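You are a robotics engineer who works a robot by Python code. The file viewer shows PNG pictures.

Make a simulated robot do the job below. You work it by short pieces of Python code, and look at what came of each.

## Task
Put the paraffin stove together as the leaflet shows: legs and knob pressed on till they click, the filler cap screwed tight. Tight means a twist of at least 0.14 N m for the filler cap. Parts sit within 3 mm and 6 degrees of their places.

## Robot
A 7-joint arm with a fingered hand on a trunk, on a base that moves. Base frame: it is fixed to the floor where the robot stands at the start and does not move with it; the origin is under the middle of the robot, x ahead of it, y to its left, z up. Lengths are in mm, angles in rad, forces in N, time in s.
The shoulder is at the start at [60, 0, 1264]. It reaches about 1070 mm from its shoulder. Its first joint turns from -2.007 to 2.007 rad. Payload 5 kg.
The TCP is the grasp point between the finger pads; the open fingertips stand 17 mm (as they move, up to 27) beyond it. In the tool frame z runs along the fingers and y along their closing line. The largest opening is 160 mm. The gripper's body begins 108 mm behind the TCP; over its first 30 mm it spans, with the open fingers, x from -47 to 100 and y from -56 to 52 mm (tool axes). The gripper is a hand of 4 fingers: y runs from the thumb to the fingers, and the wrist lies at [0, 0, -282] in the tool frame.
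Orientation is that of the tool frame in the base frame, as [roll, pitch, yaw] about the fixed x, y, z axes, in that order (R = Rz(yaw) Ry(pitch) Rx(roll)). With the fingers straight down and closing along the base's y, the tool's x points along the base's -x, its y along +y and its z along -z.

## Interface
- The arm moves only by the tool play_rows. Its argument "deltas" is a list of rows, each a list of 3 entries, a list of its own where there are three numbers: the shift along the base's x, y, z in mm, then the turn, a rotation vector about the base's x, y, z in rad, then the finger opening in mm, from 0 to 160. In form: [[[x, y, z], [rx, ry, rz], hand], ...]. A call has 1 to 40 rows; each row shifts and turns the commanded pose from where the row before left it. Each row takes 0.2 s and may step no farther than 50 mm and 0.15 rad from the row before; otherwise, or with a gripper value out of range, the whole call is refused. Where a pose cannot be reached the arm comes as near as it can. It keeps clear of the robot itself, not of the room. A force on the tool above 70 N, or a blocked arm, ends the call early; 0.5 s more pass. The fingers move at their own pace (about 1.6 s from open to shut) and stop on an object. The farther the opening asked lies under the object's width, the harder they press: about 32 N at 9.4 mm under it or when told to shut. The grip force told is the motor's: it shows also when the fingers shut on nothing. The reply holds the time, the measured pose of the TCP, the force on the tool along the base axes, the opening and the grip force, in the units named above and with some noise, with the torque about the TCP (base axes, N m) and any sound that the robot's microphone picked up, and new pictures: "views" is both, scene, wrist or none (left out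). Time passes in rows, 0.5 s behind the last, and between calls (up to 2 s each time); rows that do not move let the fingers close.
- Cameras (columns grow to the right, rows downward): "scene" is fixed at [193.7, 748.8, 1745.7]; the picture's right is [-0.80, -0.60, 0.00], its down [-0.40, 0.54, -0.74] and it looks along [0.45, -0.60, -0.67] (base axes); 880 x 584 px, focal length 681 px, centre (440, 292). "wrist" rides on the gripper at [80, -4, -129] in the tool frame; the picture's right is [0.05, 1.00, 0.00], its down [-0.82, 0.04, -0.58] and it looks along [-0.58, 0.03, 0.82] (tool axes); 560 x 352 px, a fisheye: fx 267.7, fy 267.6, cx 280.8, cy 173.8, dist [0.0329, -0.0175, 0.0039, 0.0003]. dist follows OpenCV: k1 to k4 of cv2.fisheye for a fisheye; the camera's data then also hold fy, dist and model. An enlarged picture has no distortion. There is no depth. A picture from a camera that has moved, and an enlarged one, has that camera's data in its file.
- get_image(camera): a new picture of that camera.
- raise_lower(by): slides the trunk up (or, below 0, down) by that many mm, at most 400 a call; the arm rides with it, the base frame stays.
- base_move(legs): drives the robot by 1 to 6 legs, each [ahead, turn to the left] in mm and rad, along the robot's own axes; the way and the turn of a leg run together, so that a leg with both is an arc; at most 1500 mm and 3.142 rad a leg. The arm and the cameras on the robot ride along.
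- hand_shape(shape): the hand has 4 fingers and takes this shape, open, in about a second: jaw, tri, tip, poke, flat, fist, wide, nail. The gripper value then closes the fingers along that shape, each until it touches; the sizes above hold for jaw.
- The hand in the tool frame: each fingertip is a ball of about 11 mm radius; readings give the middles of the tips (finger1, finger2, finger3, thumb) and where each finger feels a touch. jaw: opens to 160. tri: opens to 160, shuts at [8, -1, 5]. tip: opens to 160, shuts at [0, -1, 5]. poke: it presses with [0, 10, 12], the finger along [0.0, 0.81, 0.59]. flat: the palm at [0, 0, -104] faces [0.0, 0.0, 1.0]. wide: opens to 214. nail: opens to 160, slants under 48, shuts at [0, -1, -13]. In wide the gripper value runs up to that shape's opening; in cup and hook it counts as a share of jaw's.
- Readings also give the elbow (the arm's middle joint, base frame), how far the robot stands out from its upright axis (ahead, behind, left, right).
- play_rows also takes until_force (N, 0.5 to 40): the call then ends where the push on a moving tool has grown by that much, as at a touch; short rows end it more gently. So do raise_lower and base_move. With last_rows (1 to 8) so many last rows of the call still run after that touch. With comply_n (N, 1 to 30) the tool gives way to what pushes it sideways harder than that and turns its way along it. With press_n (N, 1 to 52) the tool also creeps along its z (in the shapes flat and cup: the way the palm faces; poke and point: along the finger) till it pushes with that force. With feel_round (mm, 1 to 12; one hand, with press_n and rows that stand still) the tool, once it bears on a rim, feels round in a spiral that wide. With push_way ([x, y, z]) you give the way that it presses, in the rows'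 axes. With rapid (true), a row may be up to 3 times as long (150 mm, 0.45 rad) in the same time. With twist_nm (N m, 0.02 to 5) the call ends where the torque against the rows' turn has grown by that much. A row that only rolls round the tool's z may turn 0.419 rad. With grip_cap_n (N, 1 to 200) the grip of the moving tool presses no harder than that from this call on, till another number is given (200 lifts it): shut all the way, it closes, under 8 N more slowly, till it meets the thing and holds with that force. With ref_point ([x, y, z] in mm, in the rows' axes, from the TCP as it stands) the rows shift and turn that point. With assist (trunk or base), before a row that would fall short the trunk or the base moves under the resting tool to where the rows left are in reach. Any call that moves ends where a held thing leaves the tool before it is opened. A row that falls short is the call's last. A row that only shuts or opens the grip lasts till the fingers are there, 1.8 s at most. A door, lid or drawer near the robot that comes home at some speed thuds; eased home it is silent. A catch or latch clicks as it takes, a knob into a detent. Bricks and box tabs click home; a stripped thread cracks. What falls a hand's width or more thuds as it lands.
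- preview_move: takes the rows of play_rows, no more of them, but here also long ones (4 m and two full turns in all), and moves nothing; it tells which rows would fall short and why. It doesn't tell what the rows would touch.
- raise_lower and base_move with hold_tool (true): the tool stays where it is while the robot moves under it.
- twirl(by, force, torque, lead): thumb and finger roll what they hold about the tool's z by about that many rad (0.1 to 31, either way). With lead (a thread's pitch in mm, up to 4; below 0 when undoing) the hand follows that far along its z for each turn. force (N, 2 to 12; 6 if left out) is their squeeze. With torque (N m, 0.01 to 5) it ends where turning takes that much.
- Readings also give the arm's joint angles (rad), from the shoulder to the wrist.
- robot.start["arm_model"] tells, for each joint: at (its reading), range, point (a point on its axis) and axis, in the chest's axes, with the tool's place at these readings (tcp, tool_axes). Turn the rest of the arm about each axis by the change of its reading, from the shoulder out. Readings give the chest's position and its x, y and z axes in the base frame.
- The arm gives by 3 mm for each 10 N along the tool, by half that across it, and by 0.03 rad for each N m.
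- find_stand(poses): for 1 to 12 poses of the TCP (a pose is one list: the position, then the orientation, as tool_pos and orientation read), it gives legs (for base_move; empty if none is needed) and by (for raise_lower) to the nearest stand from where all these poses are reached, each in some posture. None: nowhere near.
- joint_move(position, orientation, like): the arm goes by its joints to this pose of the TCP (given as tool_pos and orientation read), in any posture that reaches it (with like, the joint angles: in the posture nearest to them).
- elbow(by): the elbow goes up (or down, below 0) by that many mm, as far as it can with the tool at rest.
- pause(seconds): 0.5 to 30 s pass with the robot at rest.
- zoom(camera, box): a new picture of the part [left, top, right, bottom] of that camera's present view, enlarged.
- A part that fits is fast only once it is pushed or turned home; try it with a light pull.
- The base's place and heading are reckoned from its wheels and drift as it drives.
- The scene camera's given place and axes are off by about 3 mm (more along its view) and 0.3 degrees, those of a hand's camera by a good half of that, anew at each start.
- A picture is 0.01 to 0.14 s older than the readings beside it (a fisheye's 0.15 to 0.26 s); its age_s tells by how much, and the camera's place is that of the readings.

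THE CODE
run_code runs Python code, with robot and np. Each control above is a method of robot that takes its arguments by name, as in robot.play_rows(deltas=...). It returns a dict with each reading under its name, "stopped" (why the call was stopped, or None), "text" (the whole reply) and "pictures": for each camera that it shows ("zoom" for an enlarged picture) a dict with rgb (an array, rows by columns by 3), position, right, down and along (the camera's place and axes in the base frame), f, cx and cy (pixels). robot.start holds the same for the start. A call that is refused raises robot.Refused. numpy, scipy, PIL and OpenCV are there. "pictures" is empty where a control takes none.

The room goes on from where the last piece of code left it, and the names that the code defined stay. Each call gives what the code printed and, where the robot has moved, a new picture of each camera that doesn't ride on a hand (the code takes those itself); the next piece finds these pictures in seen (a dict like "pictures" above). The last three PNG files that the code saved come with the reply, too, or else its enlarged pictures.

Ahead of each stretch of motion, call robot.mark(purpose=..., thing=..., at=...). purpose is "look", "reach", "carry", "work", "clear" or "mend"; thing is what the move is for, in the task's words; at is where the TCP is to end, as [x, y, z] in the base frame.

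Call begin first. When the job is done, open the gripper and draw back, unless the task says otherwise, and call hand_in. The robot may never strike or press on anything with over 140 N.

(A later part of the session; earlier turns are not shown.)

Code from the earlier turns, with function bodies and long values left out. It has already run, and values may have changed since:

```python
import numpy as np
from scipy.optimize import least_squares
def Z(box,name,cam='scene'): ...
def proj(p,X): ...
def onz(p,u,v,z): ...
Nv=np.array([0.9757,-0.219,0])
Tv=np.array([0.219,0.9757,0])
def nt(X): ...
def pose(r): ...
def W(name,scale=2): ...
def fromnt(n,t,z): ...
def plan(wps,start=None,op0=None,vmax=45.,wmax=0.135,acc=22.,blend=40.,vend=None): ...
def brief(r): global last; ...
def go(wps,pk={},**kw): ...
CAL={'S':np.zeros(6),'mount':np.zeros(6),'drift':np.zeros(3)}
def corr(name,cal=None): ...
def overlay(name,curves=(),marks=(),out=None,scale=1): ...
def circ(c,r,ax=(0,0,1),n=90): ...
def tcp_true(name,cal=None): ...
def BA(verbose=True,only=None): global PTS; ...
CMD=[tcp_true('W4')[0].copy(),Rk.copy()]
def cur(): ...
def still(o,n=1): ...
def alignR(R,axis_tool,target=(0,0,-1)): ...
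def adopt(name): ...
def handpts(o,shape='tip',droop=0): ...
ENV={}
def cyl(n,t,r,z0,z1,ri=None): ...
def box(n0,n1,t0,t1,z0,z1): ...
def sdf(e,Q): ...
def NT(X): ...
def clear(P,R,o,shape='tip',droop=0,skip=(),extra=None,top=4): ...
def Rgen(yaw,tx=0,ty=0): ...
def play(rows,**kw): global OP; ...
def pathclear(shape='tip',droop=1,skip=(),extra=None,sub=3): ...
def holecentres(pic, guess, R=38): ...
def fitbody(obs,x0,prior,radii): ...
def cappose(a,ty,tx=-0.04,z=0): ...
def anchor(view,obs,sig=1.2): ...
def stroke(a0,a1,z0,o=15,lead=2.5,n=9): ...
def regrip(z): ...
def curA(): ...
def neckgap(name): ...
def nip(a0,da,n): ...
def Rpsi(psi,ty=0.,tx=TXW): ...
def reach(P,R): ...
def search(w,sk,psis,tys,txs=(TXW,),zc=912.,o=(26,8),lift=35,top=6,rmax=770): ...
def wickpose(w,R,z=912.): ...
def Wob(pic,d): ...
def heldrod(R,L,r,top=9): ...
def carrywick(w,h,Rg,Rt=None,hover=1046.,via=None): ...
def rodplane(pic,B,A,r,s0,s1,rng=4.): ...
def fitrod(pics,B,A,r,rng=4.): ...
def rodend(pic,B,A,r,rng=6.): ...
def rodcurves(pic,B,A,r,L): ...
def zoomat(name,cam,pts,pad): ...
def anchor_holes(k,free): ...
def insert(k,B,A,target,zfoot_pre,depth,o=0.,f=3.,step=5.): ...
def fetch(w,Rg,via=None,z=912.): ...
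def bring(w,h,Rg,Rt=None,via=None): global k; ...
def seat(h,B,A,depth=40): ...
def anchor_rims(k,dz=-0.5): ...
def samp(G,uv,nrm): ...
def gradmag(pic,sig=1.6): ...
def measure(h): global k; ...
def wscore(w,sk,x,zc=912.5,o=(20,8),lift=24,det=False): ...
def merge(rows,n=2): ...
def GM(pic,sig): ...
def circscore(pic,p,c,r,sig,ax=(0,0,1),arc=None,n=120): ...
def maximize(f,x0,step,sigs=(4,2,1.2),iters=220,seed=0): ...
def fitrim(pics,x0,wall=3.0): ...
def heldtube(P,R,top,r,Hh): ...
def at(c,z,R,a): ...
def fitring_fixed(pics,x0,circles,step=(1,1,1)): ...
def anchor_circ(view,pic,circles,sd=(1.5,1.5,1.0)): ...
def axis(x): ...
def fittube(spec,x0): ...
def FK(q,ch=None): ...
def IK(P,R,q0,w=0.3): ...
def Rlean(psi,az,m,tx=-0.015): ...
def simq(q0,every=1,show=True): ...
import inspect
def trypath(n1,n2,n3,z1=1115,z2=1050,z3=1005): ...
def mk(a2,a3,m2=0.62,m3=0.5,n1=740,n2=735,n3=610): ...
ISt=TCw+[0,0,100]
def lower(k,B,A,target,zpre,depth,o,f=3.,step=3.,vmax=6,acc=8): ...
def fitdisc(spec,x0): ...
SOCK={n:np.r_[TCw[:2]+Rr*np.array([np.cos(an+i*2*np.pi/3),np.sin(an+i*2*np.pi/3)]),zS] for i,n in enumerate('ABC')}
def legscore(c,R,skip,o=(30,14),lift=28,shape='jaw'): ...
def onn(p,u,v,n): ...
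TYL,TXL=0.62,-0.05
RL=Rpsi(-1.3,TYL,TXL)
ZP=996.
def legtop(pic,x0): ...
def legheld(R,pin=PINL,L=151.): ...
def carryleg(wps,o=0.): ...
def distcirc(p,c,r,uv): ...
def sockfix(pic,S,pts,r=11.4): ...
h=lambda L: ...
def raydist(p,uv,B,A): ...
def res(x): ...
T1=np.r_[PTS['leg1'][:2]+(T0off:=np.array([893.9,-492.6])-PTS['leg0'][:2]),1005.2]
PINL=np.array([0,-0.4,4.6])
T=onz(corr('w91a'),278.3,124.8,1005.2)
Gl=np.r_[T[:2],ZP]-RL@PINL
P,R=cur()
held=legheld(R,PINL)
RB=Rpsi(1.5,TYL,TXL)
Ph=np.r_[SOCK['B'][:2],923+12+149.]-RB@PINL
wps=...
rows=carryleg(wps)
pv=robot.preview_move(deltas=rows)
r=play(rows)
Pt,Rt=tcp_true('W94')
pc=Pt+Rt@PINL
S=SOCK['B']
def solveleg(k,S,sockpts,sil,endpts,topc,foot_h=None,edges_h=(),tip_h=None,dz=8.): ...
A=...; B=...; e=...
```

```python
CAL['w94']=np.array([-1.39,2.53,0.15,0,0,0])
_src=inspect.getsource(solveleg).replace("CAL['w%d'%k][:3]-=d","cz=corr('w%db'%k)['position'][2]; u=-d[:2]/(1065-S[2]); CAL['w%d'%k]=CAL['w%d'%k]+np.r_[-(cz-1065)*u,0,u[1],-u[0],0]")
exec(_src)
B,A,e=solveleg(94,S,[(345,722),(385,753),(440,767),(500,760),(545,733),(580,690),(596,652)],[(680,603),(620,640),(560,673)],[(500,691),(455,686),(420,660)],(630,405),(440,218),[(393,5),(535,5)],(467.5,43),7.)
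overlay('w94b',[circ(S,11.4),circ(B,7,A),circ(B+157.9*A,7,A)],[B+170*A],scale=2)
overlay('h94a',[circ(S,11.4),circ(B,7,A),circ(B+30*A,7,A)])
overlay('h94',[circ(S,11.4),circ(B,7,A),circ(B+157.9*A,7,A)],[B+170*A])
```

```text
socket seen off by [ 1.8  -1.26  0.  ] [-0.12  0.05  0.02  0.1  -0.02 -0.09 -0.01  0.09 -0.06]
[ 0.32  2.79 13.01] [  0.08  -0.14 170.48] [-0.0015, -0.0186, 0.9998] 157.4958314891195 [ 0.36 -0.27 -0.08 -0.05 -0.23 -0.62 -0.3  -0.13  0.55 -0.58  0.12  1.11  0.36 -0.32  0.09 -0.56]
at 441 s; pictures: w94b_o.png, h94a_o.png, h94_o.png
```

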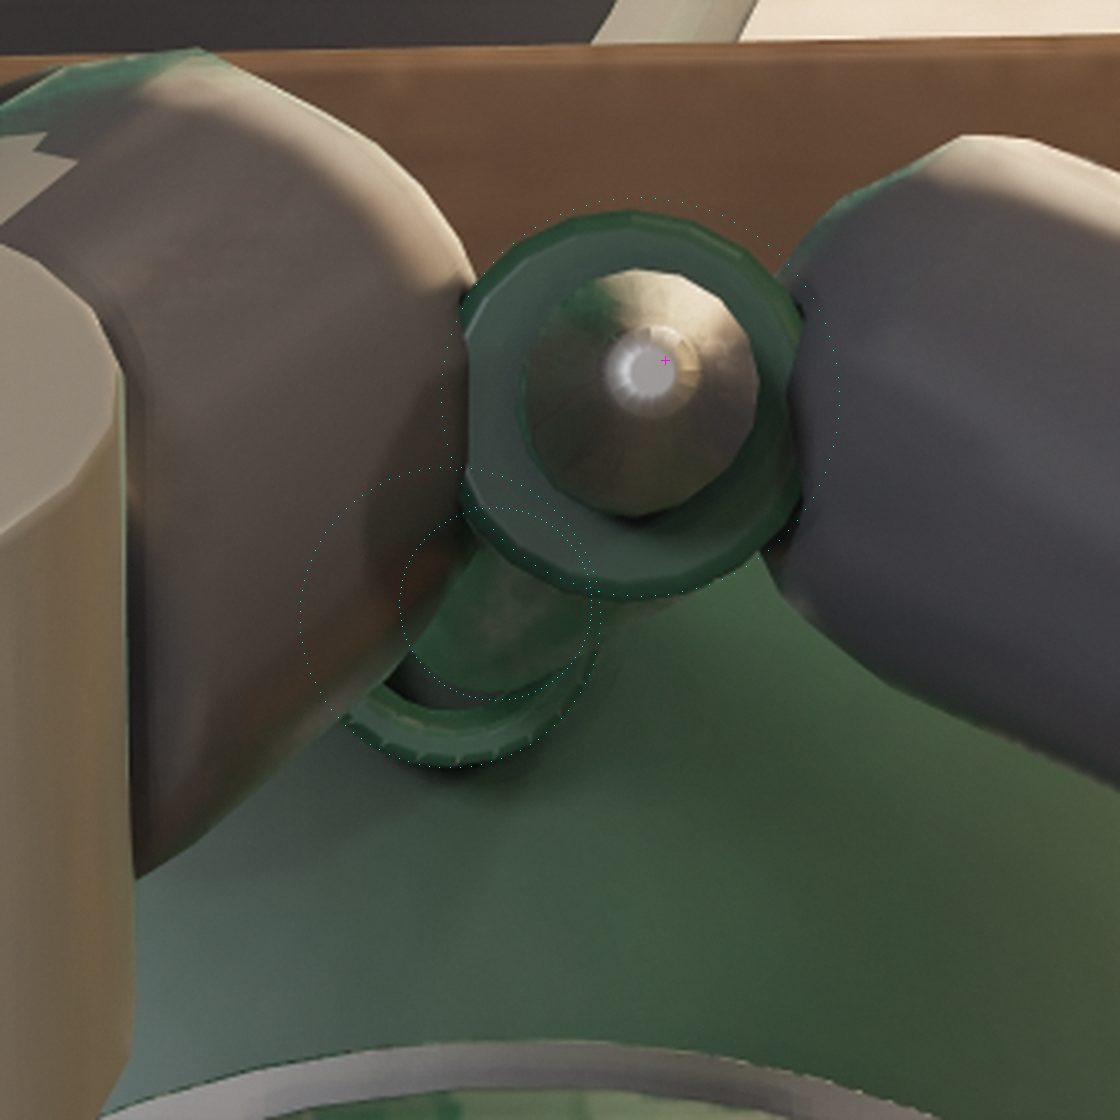

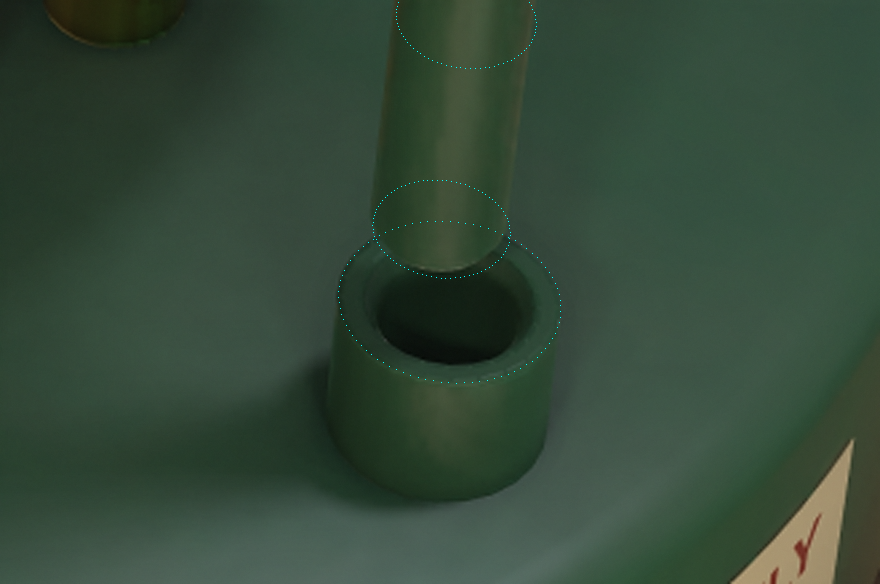

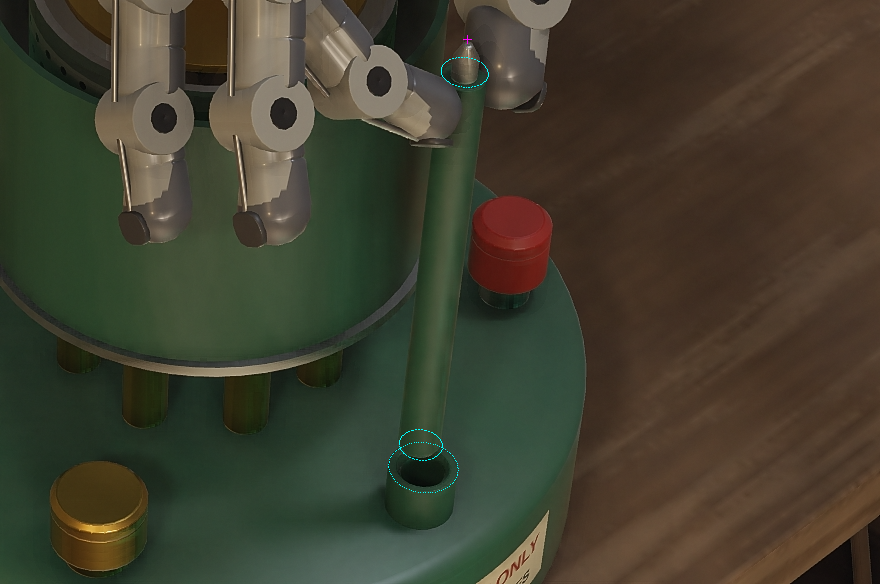

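```python
A=np.array([-0.004,-0.016,1.]); A/=np.linalg.norm(A); B=S+[0.25,2.8,13.4]
F=lower(94,B,A,S,S[2]+5,27,0.,f=4.,step=3.); print(F-S)
Z([485,255,555,372],'h95')
```

```text
time_s: 441.8 | tool_pos: [558.0, 51.1, 1080.6] | orientation: [3.101, -0.622, 2.874] | contact_force: [-0.2, -0.8, -0.1] | moment: [0.0, -0.02, 0.01] | grip_width: 13.2 | finger_force: 15.5 | fingertips: [[29.9, 95.6, 4.7], [-0.1, 13.6, 4.8], [-29.3, 94.4, 3.5], [0.6, -17.4, 2.6]] | touch: [-, [0.9, 6.5, 4.0], -, [0.8, -7.2, 3.7]] | joint angles: [0.569, 1.002, 1.361, 2.136, -0.977, 1.555, -0.922] | joints allow a turn about the tool's z of: [4.712, -2.269]
   meas-cmd [-0.14 -2.8  -0.09] [0.0, 0.003, 0.0]
time_s: 444.1 | tool_pos: [557.4, 52.1, 1059.3] | orientation: [3.102, -0.619, 2.873] | contact_force: [-0.8, 2.1, -0.4] | moment: [-0.01, 0.01, -0.01] | grip_width: 13.3 | finger_force: 16.3 | fingertips: [[29.9, 95.6, 4.7], [-0.1, 13.6, 4.8], [-29.3, 94.4, 3.5], [0.6, -17.4, 2.6]] | touch: [-, [0.2, 6.8, 4.2], -, [0.1, -6.4, 4.4]] | joint angles: [0.55, 1.033, 1.325, 2.142, -1.004, 1.518, -0.899] | joints allow a turn about the tool's z of: [6.283, -2.269] | heard: snap | stopped in row 9: the force on the tool changed by as much as was asked; the commanded pose now lies on the row's line, as far along as the tool got
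foot now [556.11  55.19 906.58]
[  0.     0.   -16.36]
at 444 s; pictures: scene, h95.png
```

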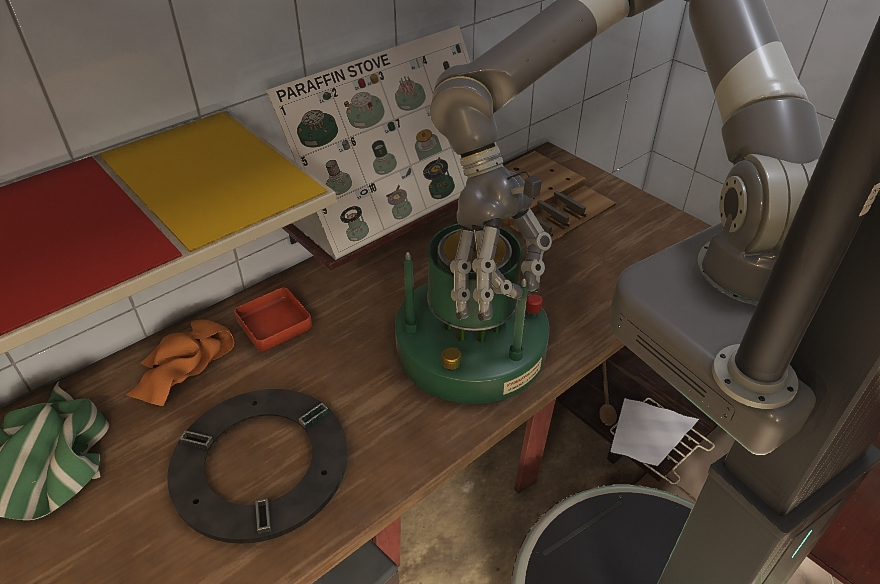

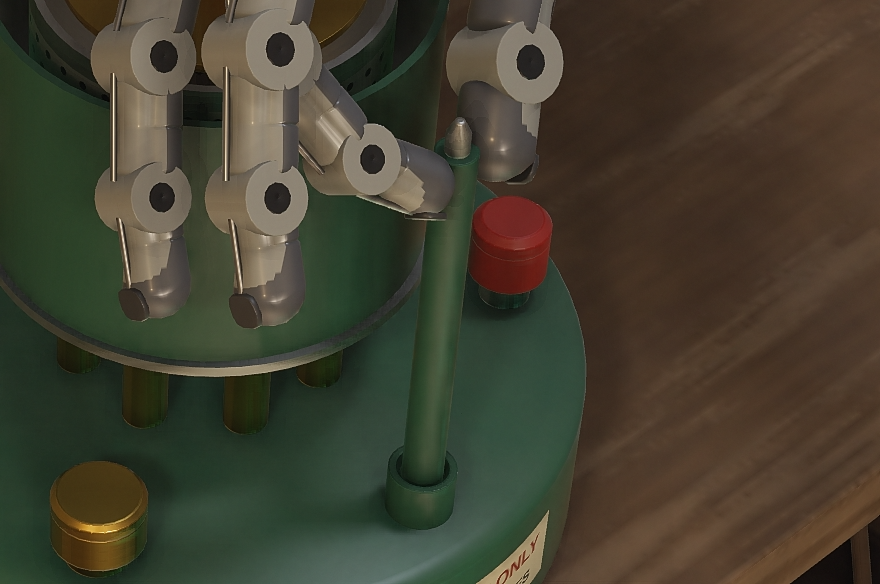

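```python
robot.mark(purpose='work',thing='leg',at=list(map(float,CMD[0])))
z0=pose(last)[0][2]
r=play([[[0,0,0.8],[0,0,0],0.]]*4,until_force=3); print(pose(r)[0][2]-z0)
ENV['legB']=cyl(*nt(SOCK['B'])[:2],7,905,1076)
# third leg from the wrist pictures
T2=onz(corr('W93',{**CAL,'w93':np.array([0,.8,-.5,0,0,0])}),364/2,242/2,1005.2); print(T2,nt(T2),PTS['leg2'])
RL2=Rpsi(-0.74,0.7,-0.048); T2=np.r_[PTS['leg2'][:2]+[-0.5,1.0],1005.2]
Gl=np.r_[T2[:2],ZP]-RL2@PINL; pre=Gl-RL2[:,2]*24-RL2[:,0]*20
print(clear(Gl,RL2,28,'jaw',skip=('leg2',)),clear(Gl+[0,0,30],RL2,10,'jaw',skip=('leg2',)))
P,R=cur(); Pu=P+[0,0,62]
print(clear(Pu,R,160,'jaw'),clear(Pu,R,100,'jaw'),clear(Pu,R,160,'tip'),clear(Pu,R,40,'jaw'))
wps=[(fromnt(600,0,1130),Rpsi(0.8,0.65,TXL),110,90),(fromnt(780,-250,1090),Rpsi(-0.4,0.7,TXL),45,80),(pre-RL2[:,2]*40-RL2[:,0]*30,RL2,28,40),(pre,RL2,27)]
rows=plan(wps,start=(Pu,R),op0=160,acc=18); pc=pathclear('jaw',0); print(len(rows),pc,[round(reach(*p[:2])) for p in plan.poses]); _=simq(last['joint angles'],every=3)
print(robot.preview_move(deltas=[[[0,0,62],[0,0,0],28.]]+rows)['text'][:200])
```

```text
time_s: 445.1 | tool_pos: [557.4, 52.1, 1059.3] | orientation: [3.102, -0.619, 2.873] | contact_force: [-0.3, 1.0, 0.4] | moment: [0.01, 0.0, -0.01] | grip_width: 12.9 | finger_force: 16.3 | fingertips: [[29.9, 95.6, 4.7], [-0.1, 13.6, 4.8], [-29.3, 94.4, 3.5], [0.6, -17.4, 2.6]] | touch: [-, [0.2, 6.8, 4.2], -, [0.5, -6.9, 4.4]] | joint angles: [0.55, 1.033, 1.325, 2.142, -1.004, 1.517, -0.897] | joints allow a turn about the tool's z of: [6.283, -2.269] | stopped in row 3: the force on the tool changed by as much as was asked; the commanded pose now lies on the row's line, as far along as the tool got
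0.0
[ 918.55 -377.69 1005.2 ] [ 978.94 -167.35 1005.2 ] [ 920.25 -377.41 1015.73]
[(13.3, 'wall', 'f1'), (14.8, 'leaflet', 'th'), (20.3, 'shelf', 'thtip'), (99.3, 'block', 'f3tip')] [(18.8, 'leaflet', 'th'), (19.0, 'wall', 'f1'), (42.7, 'shelf', 'thtip'), (128.8, 'block', 'f3tip')]
[(46.4, 'casingS', 'f3tip'), (58.8, 'outerS', 'f3'), (62.9, 'spreaderS', 'f3'), (77.6, 'innerS', 'f3')] [(33.3, 'casingS', 'f3tip'), (44.2, 'outerS', 'f3tip'), (49.3, 'spreaderS', 'f3tip'), (52.3, 'legB', 'f3tip')] [(62.8, 'casingS', 'f3'), (71.9, 'outerS', 'f3'), (75.4, 'spreaderS', 'f3'), (81.9, 'legB', 'f2tip')] [(26.4, 'casingS', 'f3tip'), (28.3, 'legB', 'f3tip'), (34.5, 'outerS', 'f3tip'), (38.4, 'spreaderS', 'f3tip')]
21 [(5.6, 21, 'leg2', 'f1tip'), (21.4, 4, 'sknobS', 'f3tip'), (24.6, 3, 'spreaderS', 'f3tip'), (27.2, 2, 'casingS', 'f3tip'), (28.1, 3, 'outerS', 'f3tip')] [450, 448, 444, 441, 443, 449, 459, 472, 487, 502, 518, 534, 549, 563, 574, 581, 594, 606, 616, 626, 632, 634]
3 [0.86, 0.95, 1.47, 2.14, -0.92, 1.62, -0.94] 0.0 441
6 [1.18, 0.95, 1.44, 2.09, -0.89, 1.61, -0.92] 0.0 459
9 [1.33, 0.99, 1.35, 1.95, -0.84, 1.55, -0.83] 0.0 502
12 [1.39, 1.05, 1.27, 1.79, -0.77, 1.44, -0.65] 0.0 549
15 [1.39, 1.1, 1.2, 1.67, -0.67, 1.22, -0.37] 0.0 581
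18 [1.18, 1.18, 1.09, 1.53, -0.62, 0.89, -0.0] 0.0 616
21 [1.01, 1.22, 1.03, 1.45, -0.61, 0.77, 0.16] 0.0 634
every row is in reach
fingertips at the last pose, as now bent (base frame): [[967.0, -461.0, 1027.0], [903.0, -408.0, 1002.0], [930.0, -488.0, 988.0], [884.0, -384.0, 1002.0]]
at 445 s; pictures: scene
```

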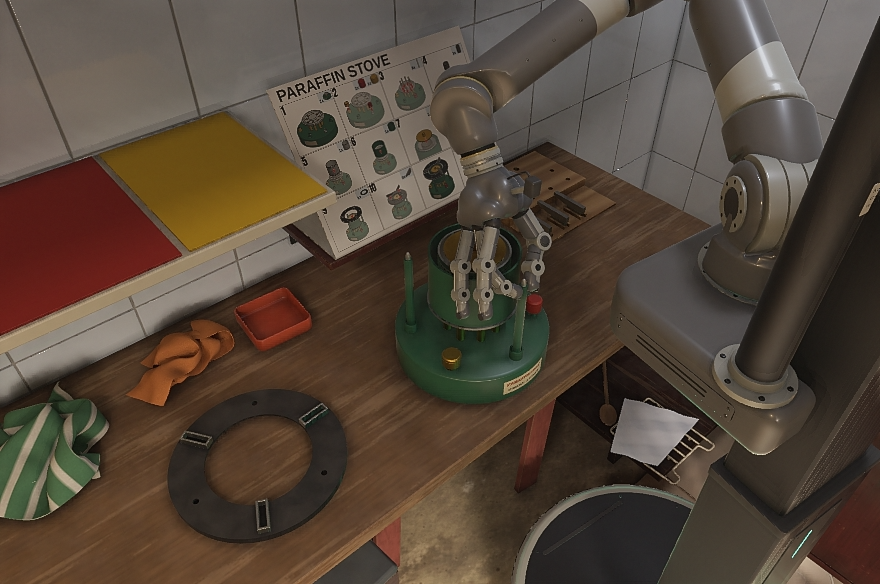

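```python
robot.mark(purpose='clear',thing='leg',at=list(map(float,Pu)))
r=play(still(27)+plan([(Pu,R,30)],op0=27,vmax=30,acc=16))
robot.mark(purpose='reach',thing='leg',at=list(map(float,Gl)))
r=robot.hand_shape(shape='jaw'); OP=160.
pre=Gl-RL2[:,2]*28-RL2[:,0]*22
wps[-2]=(pre-RL2[:,2]*40-RL2[:,0]*30,RL2,32,40); wps[-1]=(pre,RL2,31)
r=go(wps,pk=dict(acc=16))
W('W96'); Z([200,40,360,220],'w96a','wrist'); CAL['w96']=np.array([0,.8,-.5,0,0,0])
overlay('w96a',[circ(T2,7)],[T2+[0,0,12.5]],scale=2)
```

```text
time_s: 447.3 | tool_pos: [558.8, 51.7, 1121.1] | orientation: [3.101, -0.619, 2.874] | contact_force: [-0.7, 0.2, -0.1] | moment: [0.0, -0.02, -0.02] | grip_width: 29.3 | finger_force: 0.0 | fingertips: [[29.4, 123.6, -14.7], [-0.1, 25.0, 5.5], [-29.8, 123.8, -13.6], [0.0, -27.3, 4.0]] | joint angles: [0.613, 0.941, 1.447, 2.122, -0.932, 1.634, -0.962] | joints allow a turn about the tool's z of: [4.712, -2.269]
   meas-cmd [ 0.66 -2.2  -0.23] [-0.0, 0.0, 0.0]
time_s: 453.1 | tool_pos: [890.3, -399.6, 1007.6] | orientation: [3.08, -0.702, 0.65] | contact_force: [0.2, 0.4, 0.0] | moment: [-0.01, -0.02, 0.02] | grip_width: 30.9 | finger_force: 0.1 | fingertips: [[30.0, 26.3, 5.8], [0.2, 27.4, 7.2], [-30.0, 26.0, 6.2], [0.2, -28.2, 3.9]] | joint angles: [1.018, 1.213, 1.026, 1.454, -0.585, 0.77, 0.14] | joints allow a turn about the tool's z of: [3.84, -3.316]
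   meas-cmd [ 1.62 -1.62  0.83] [0.002, -0.002, 0.0]
at 453 s; pictures: scene, W96.png, w96a.png, w96a_o.png
```

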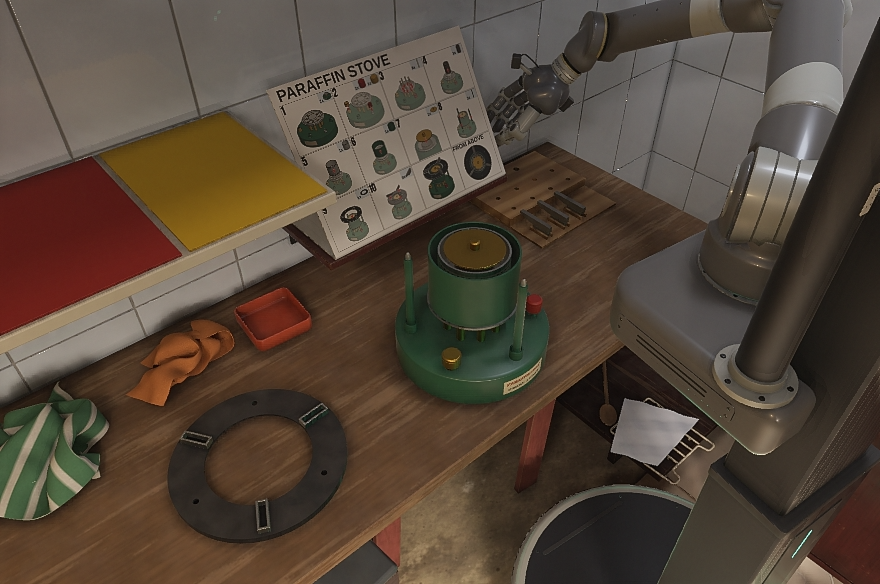

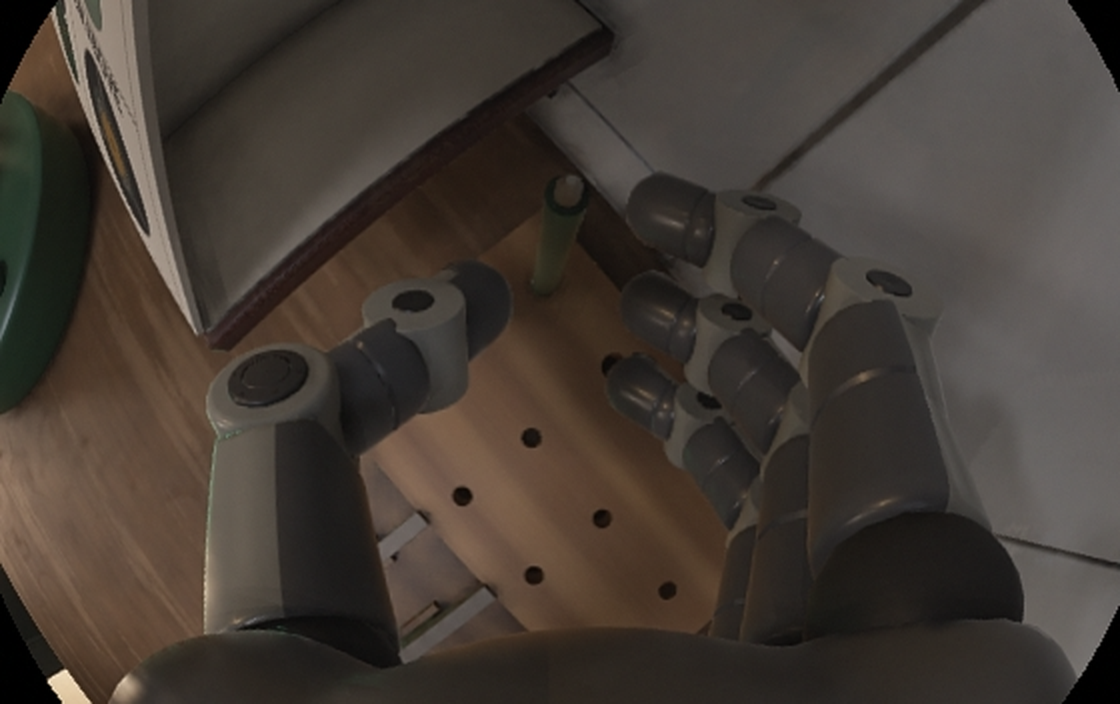

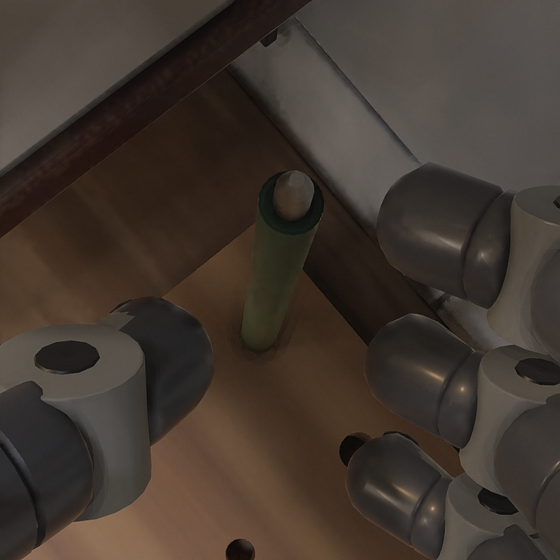

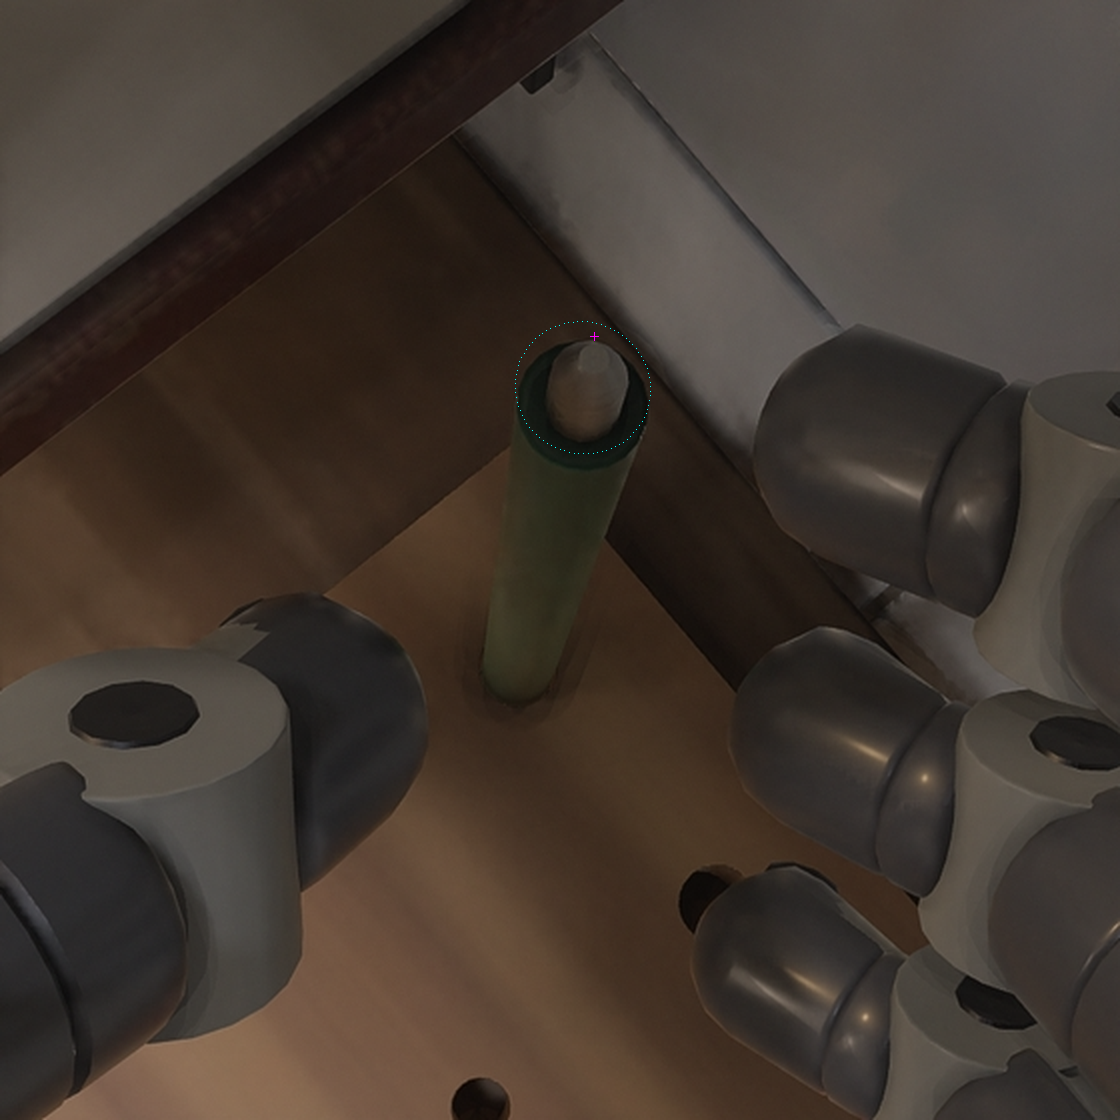

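```python
T=onz(corr('w96a'),290.7,202.3,1005.2); print(T,T-T2); adopt('W96'); CMD[1]=RL2.copy()
Gl=np.r_[T[:2],ZP-1]-RL2@PINL
r=go([(Gl-RL2[:,0]*0,RL2,29)],pk=dict(vmax=13,acc=8))
W('W97'); Z([230,100,330,190],'w97a','wrist')
if np.linalg.norm(r['contact_force'])<2.5:
    r=play(still(18)+still(11)+still(5,2),grip_cap_n=20); print(r.get('touch')); W('W98'); Z([230,100,330,190],'w98a','wrist')
```

```text
[ 918.18 -377.49 1005.2 ] [-1.57 -1.09  0.  ]
time_s: 454.5 | tool_pos: [916.4, -382.8, 999.7] | orientation: [3.077, -0.7, 0.651] | contact_force: [0.5, 0.3, 0.2] | moment: [-0.01, 0.05, 0.01] | grip_width: 30.9 | finger_force: 0.0 | fingertips: [[29.6, 24.9, 6.1], [-0.2, 25.9, 5.2], [-30.0, 26.0, 6.2], [0.2, -28.2, 3.9]] | joint angles: [0.946, 1.229, 1.007, 1.415, -0.578, 0.745, 0.175] | joints allow a turn about the tool's z of: [3.84, -3.491]
   meas-cmd [ 0.52 -3.42  1.17] [-0.001, -0.002, -0.001]
time_s: 456.6 | tool_pos: [916.3, -382.8, 999.6] | orientation: [3.079, -0.701, 0.653] | contact_force: [-0.3, 0.2, -0.2] | mean force: [-0.17, 0.01, 0.12] | moment: [-0.03, 0.01, 0.05] | grip_width: 9.0 | finger_force: 13.2 | fingertips: [[30.2, 8.9, 3.6], [0.3, 17.4, 5.4], [-30.0, 8.0, 3.9], [0.3, -13.7, 3.0]] | touch: [-, [1.3, 9.8, 6.3], -, [1.4, -2.9, 5.4]] | joint angles: [0.946, 1.229, 1.007, 1.417, -0.578, 0.742, 0.175] | joints allow a turn about the tool's z of: [3.84, -3.491]
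   meas-cmd [ 0.42 -3.42  1.07] [0.001, -0.002, 0.003]
[None, [1.3, 9.8, 6.3], None, [1.4, -2.9, 5.4]]
at 457 s; pictures: scene, w97a.png, W98.png, w98a.png
```

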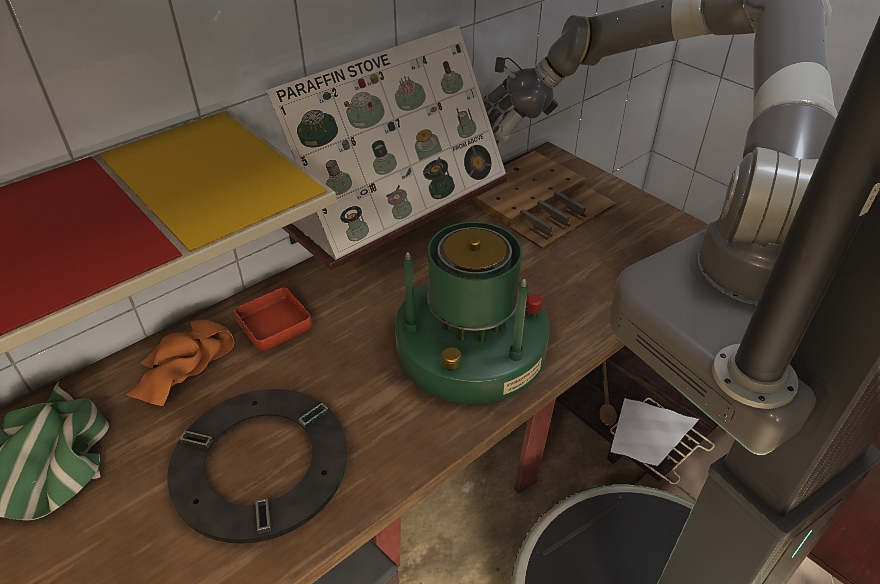

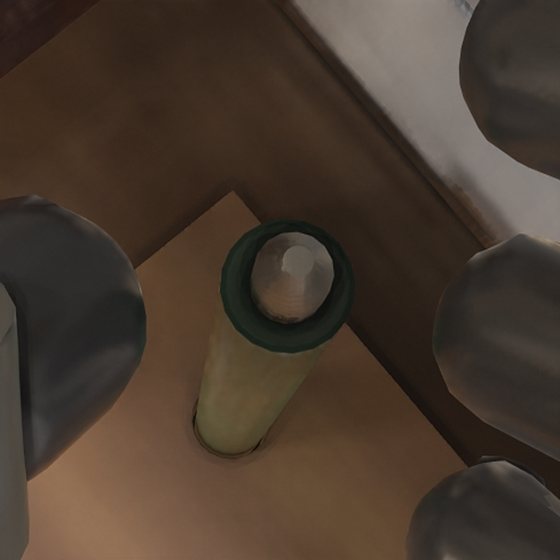

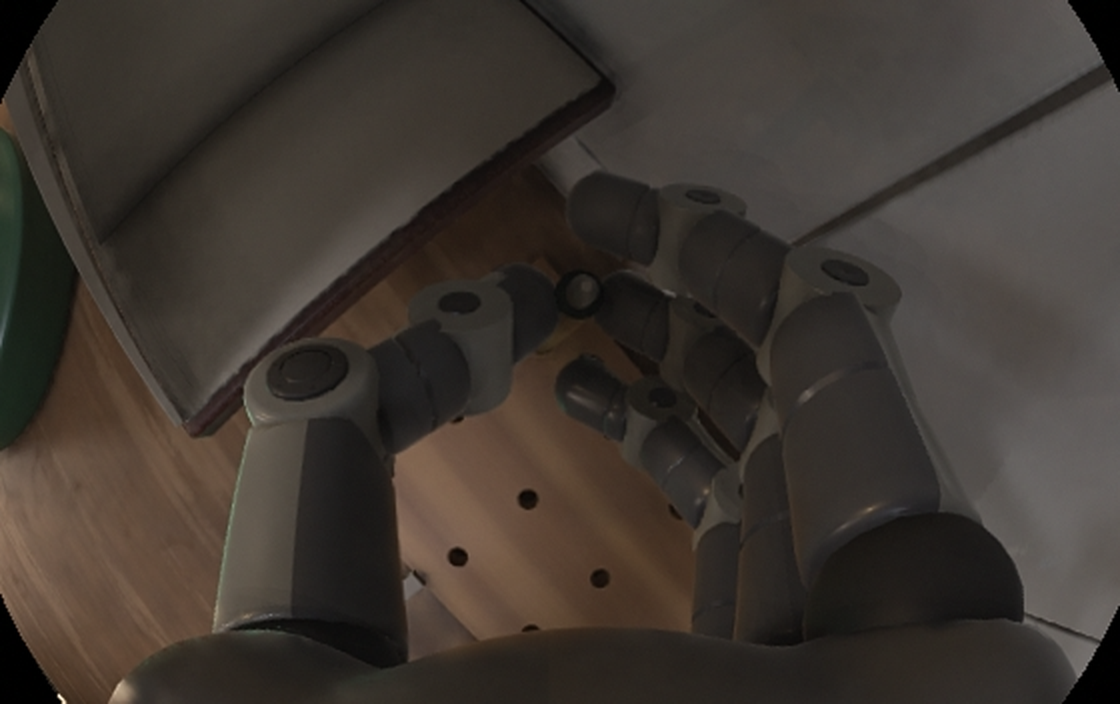

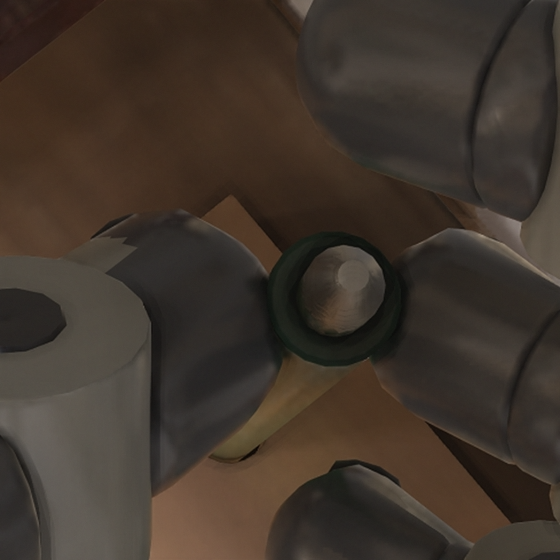

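```python
CAL['w97']=np.array([0,.8,-.5,0,0,0]); CAL['w98']=CAL['w97'].copy()
Tt=onz(corr('w98a'),336,299,1005.2); Tb=onz(corr('w97a'),228,421,866.7); A=(Tt-Tb)/np.linalg.norm(Tt-Tb); print(Tt,Tb,A)
Pt,Rt=tcp_true('W98'); a_T=Rt.T@(Tt-Pt); a_A=Rt.T@A; a_B=a_T-157.9*a_A; print(a_T,a_B)
P,R=cur(); ENV.pop('leg2'); held=np.array([np.r_[a_T-a_A*s,7] for s in np.linspace(-6,153,14)])
RC=alignR(Rpsi(0.1,0.7,-0.048),-a_A); S=SOCK['C']; Ph=S+[0,0,13]-RC@a_B
wps=[(P+[0,0,50],R,5,14),(fromnt(880,-235,1075),R,5,60),(fromnt(760,-110,1110),Rpsi(-0.25,0.7,-0.048),5,70),(Ph+[0,0,16]+Nv*12-Tv*22,RC,5,20),(Ph,RC,5)]
rows=carryleg(wps,5.); pc=pathclear('jaw',1,skip=('block','lowtray','table'),extra=held); print(len(rows),pc,[round(reach(*p[:2])) for p in plan.poses]); pv=robot.preview_move(deltas=rows); print(pv['text'][:200]); _=simq(last['joint angles'],every=3)
print(clear(Ph-[0,0,30],RC,28,'jaw'),clear(Ph-[0,0,30],RC,5,'jaw'))
```

```text
[ 923.52 -382.26 1005.2 ] [ 921.31 -377.01  866.7 ] [ 0.02 -0.04  1.  ]
[ 6.83  4.64 -1.91] [-93.58  -9.53 119.12]
20 [(10.8, 16, 'sockC', 'held'), (21.1, 1, 'leaflet', 'th'), (21.4, 16, 'plate', 'held'), (22.1, 1, 'wall', 'f1'), (22.8, 16, 'casingS', 'thtip')] [640, 640, 633, 617, 598, 579, 563, 545, 528, 509, 488, 470, 455, 445, 434, 425, 422]
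every row is in reach
fingertips at the last pose, as now bent (base frame): [[699.0, -56.0, 1106.0], [708.0, -78.0, 1086.0], [696.0, -102.0, 1067.0], [677.0, -77.0, 1085.0]]
3 [1.09, 1.11, 1.07, 1.53, -0.56, 0.82, 0.14] 0.0 617
6 [1.31, 1.05, 1.19, 1.74, -0.57, 0.95, -0.07] 0.0 563
9 [1.36, 1.01, 1.3, 1.93, -0.61, 1.08, -0.24] 0.0 509
12 [1.29, 0.99, 1.37, 2.1, -0.61, 1.0, -0.23] 0.0 455
15 [1.21, 0.98, 1.37, 2.19, -0.61, 0.9, -0.17] 0.0 425
[(14.5, 'casingS', 'f1tip'), (29.8, 'outerS', 'f1tip'), (38.0, 'spreaderS', 'f1tip'), (54.4, 'innerS', 'f1tip')] [(8.1, 'casingS', 'f1tip'), (23.2, 'outerS', 'f1tip'), (31.5, 'spreaderS', 'f1tip'), (47.8, 'innerS', 'f1tip')]
at 457 s; pictures: scene
```

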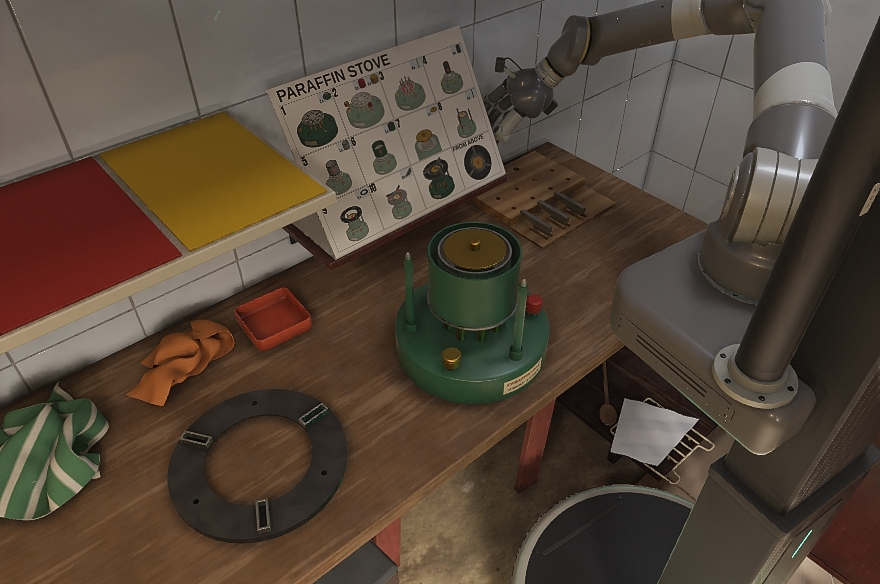

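```python
best=[]
for psi in np.arange(-0.4,0.31,0.05):
    R_=alignR(Rpsi(psi,0.7,-0.048),-a_A); P_=S+[0,0,-17]-R_@a_B
    best.append((min(clear(P_,R_,28,'jaw')[0][0],clear(P_,R_,0,'jaw')[0][0]-1),round(psi,2),round(reach(P_,R_))))
print(best); psi=max(best)[1]
RC=alignR(Rpsi(psi,0.7,-0.048),-a_A); Ph=S+[0,0,13]-RC@a_B
wps=[(P+[0,0,50],R,5,14),(fromnt(880,-235,1075),R,5,60),(fromnt(760,-110,1110),Rpsi(-0.3,0.7,-0.048),5,70),(Ph+[0,0,16]+Nv*12-Tv*22,RC,5,20),(Ph,RC,5)]
rows=carryleg(wps,5.); pc=pathclear('jaw',1,skip=('block','lowtray','table'),extra=held); print(pc)
if pc[0][0]>8:
    robot.mark(purpose='carry',thing='leg',at=list(map(float,Ph-[0,0,30])))
    r=play(rows); print(r.get('touch'))
    W('W99'); Z([255,140,305,190],'w99b','wrist'); Z([170,0,400,150],'w99c','wrist'); Z([465,190,535,260],'h99')
    CAL['w99']=np.array([0,.8,-.5,0,0,0])
    anchor_circ('w99','w99c',[(ISt,75),(ISt,72),(ISt,59),(ISt,56),(ISt+[0,0,3],50)])
    Pt,Rt=tcp_true('W99'); Tn=Pt+Rt@a_T; Bn=Pt+Rt@a_B; print(Tn-S,Bn-S)
    overlay('w99c',[circ(ISt,75),circ(ISt,59),circ(ISt+[0,0,3],50)])
    overlay('w99b',[circ(S,11.4),circ(Tn,7),circ(Bn,7)],[Tn+[0,0,12]],scale=2)
    overlay('h99',[circ(Tn,7)],[Tn+[0,0,12]])
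```

```text
[(0.7, np.float64(-0.4), 329), (0.9, np.float64(-0.35), 338), (2.6, np.float64(-0.3), 347), (4.6, np.float64(-0.25), 356), (6.7, np.float64(-0.2), 365), (8.6, np.float64(-0.15), 374), (9.3, np.float64(-0.1), 384), (8.3, np.float64(-0.05), 393), (7.5, np.float64(-0.0), 402), (6.6, np.float64(0.05), 411), (5.8, np.float64(0.1), 420), (5.1, np.float64(0.15), 429), (4.4, np.float64(0.2), 438), (3.8, np.float64(0.25), 447), (3.2, np.float64(0.3), 456)]
[(10.8, 16, 'sockC', 'held'), (19.9, 16, 'casingS', 'thtip'), (21.1, 1, 'leaflet', 'th'), (21.4, 16, 'plate', 'held'), (22.1, 1, 'wall', 'f1')]
time_s: 461.1 | tool_pos: [687.5, -78.7, 1088.3] | orientation: [3.026, -0.696, 1.327] | contact_force: [-0.5, 0.1, -1.3] | moment: [0.01, 0.03, -0.03] | grip_width: 5.8 | finger_force: 3.2 | fingertips: [[30.7, 13.0, 5.7], [0.5, 17.0, 6.5], [-30.4, 12.7, 5.4], [0.3, -16.7, 5.6]] | touch: [-, [1.3, 8.2, 7.0], -, [1.8, -5.4, 6.9]] | joint angles: [1.29, 0.916, 1.389, 2.311, -0.529, 0.682, 0.021] | joints allow a turn about the tool's z of: [4.189, -3.491]
   meas-cmd [-0.87 -2.98  0.69] [0.007, -0.001, 0.003]
[None, [1.3, 8.2, 7.0], None, [1.8, -5.4, 6.9]]
anchor w99 [-0.29  1.47  0.32]
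[ -0.24   0.57 172.19] [-0.24  1.19 14.29]
at 461 s; pictures: scene, w99c_o.png, w99b_o.png, h99_o.png
```

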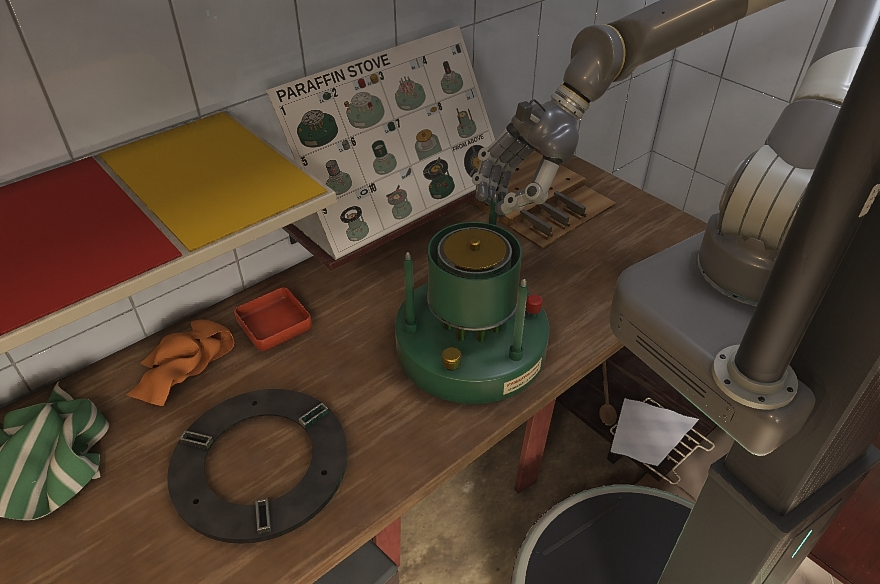

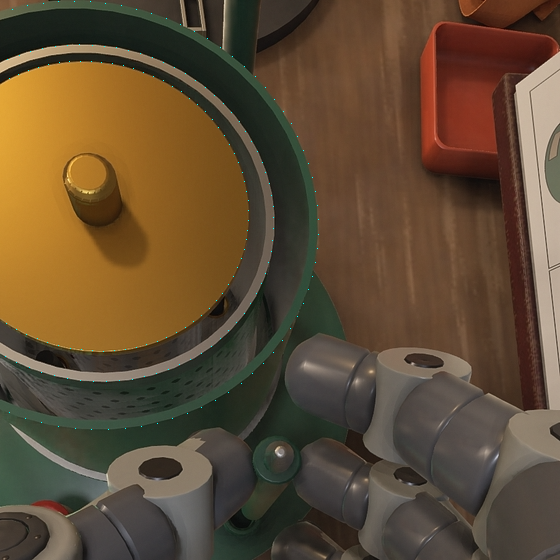

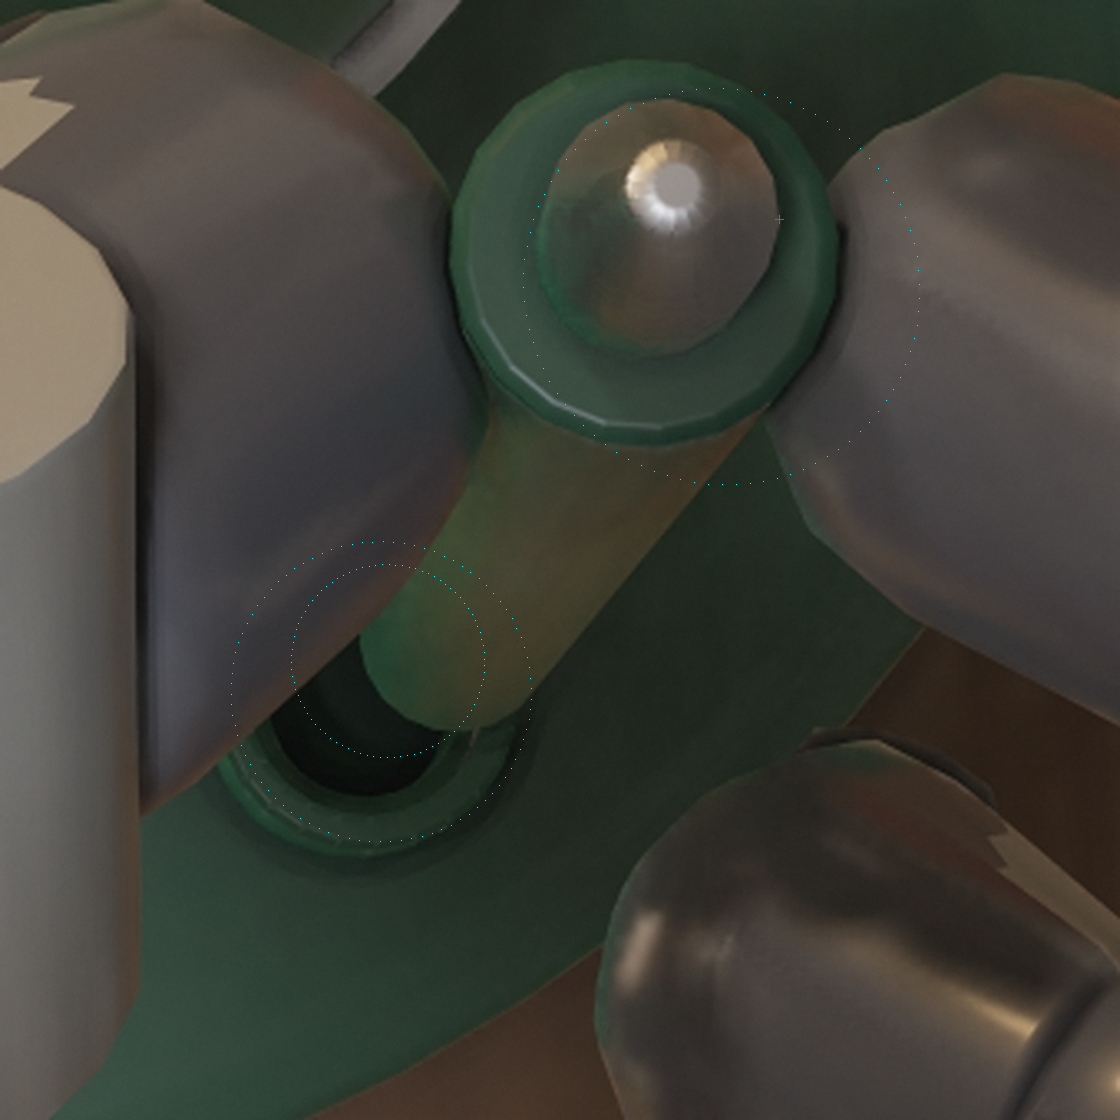

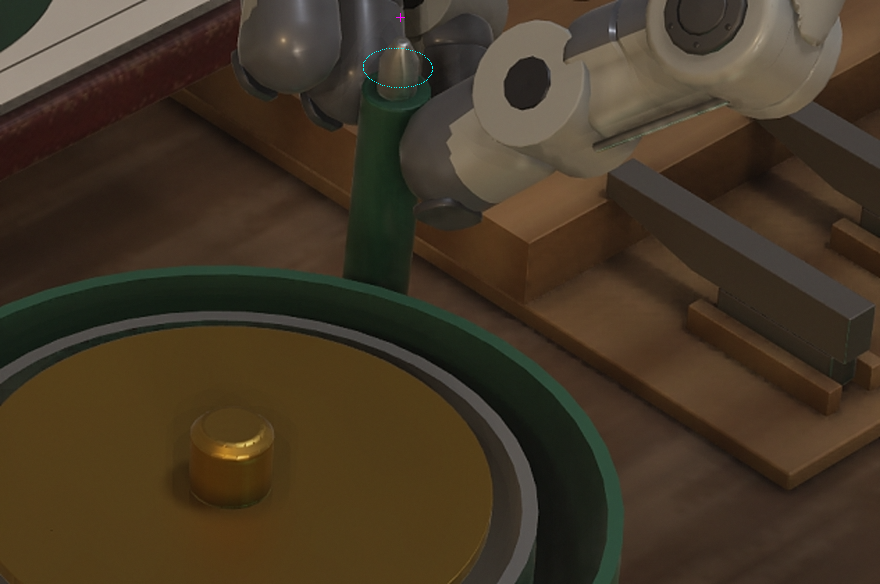

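```python
r=play(still(0,4),grip_cap_n=16); print(r.get('touch'))
W('W100'); Z([255,140,305,190],'w100b','wrist'); Z([170,0,400,150],'w100c','wrist'); Z([465,190,535,260],'h100')
CAL['w100']=CAL['w99'].copy()
anchor_circ('w100','w100c',[(ISt,75),(ISt,72),(ISt,59),(ISt,56),(ISt+[0,0,3],50)])
overlay('w100b',[circ(S,11.4)],scale=2); overlay('h100')
```

```text
time_s: 462.2 | tool_pos: [687.7, -78.9, 1088.5] | orientation: [3.026, -0.696, 1.327] | contact_force: [0.2, 0.0, -0.6] | mean force: [-0.23, 0.02, -0.57] | moment: [0.04, -0.04, 0.01] | grip_width: 3.0 | finger_force: 15.5 | fingertips: [[29.7, 5.0, 2.5], [0.1, 19.1, 7.6], [-30.2, 5.1, 3.3], [0.6, -12.3, 2.2]] | touch: [-, [2.0, 11.4, 7.3], -, [0.4, -1.9, 6.1]] | joint angles: [1.29, 0.916, 1.389, 2.309, -0.529, 0.684, 0.021] | joints allow a turn about the tool's z of: [4.189, -3.491]
   meas-cmd [-0.67 -3.18  0.89] [0.007, -0.001, 0.003]
[None, [2.0, 11.4, 7.3], None, [0.4, -1.9, 6.1]]
anchor w100 [-0.06  1.44  0.28]
at 462 s; pictures: scene, h100.png, w100b_o.png, h100_o.png
```

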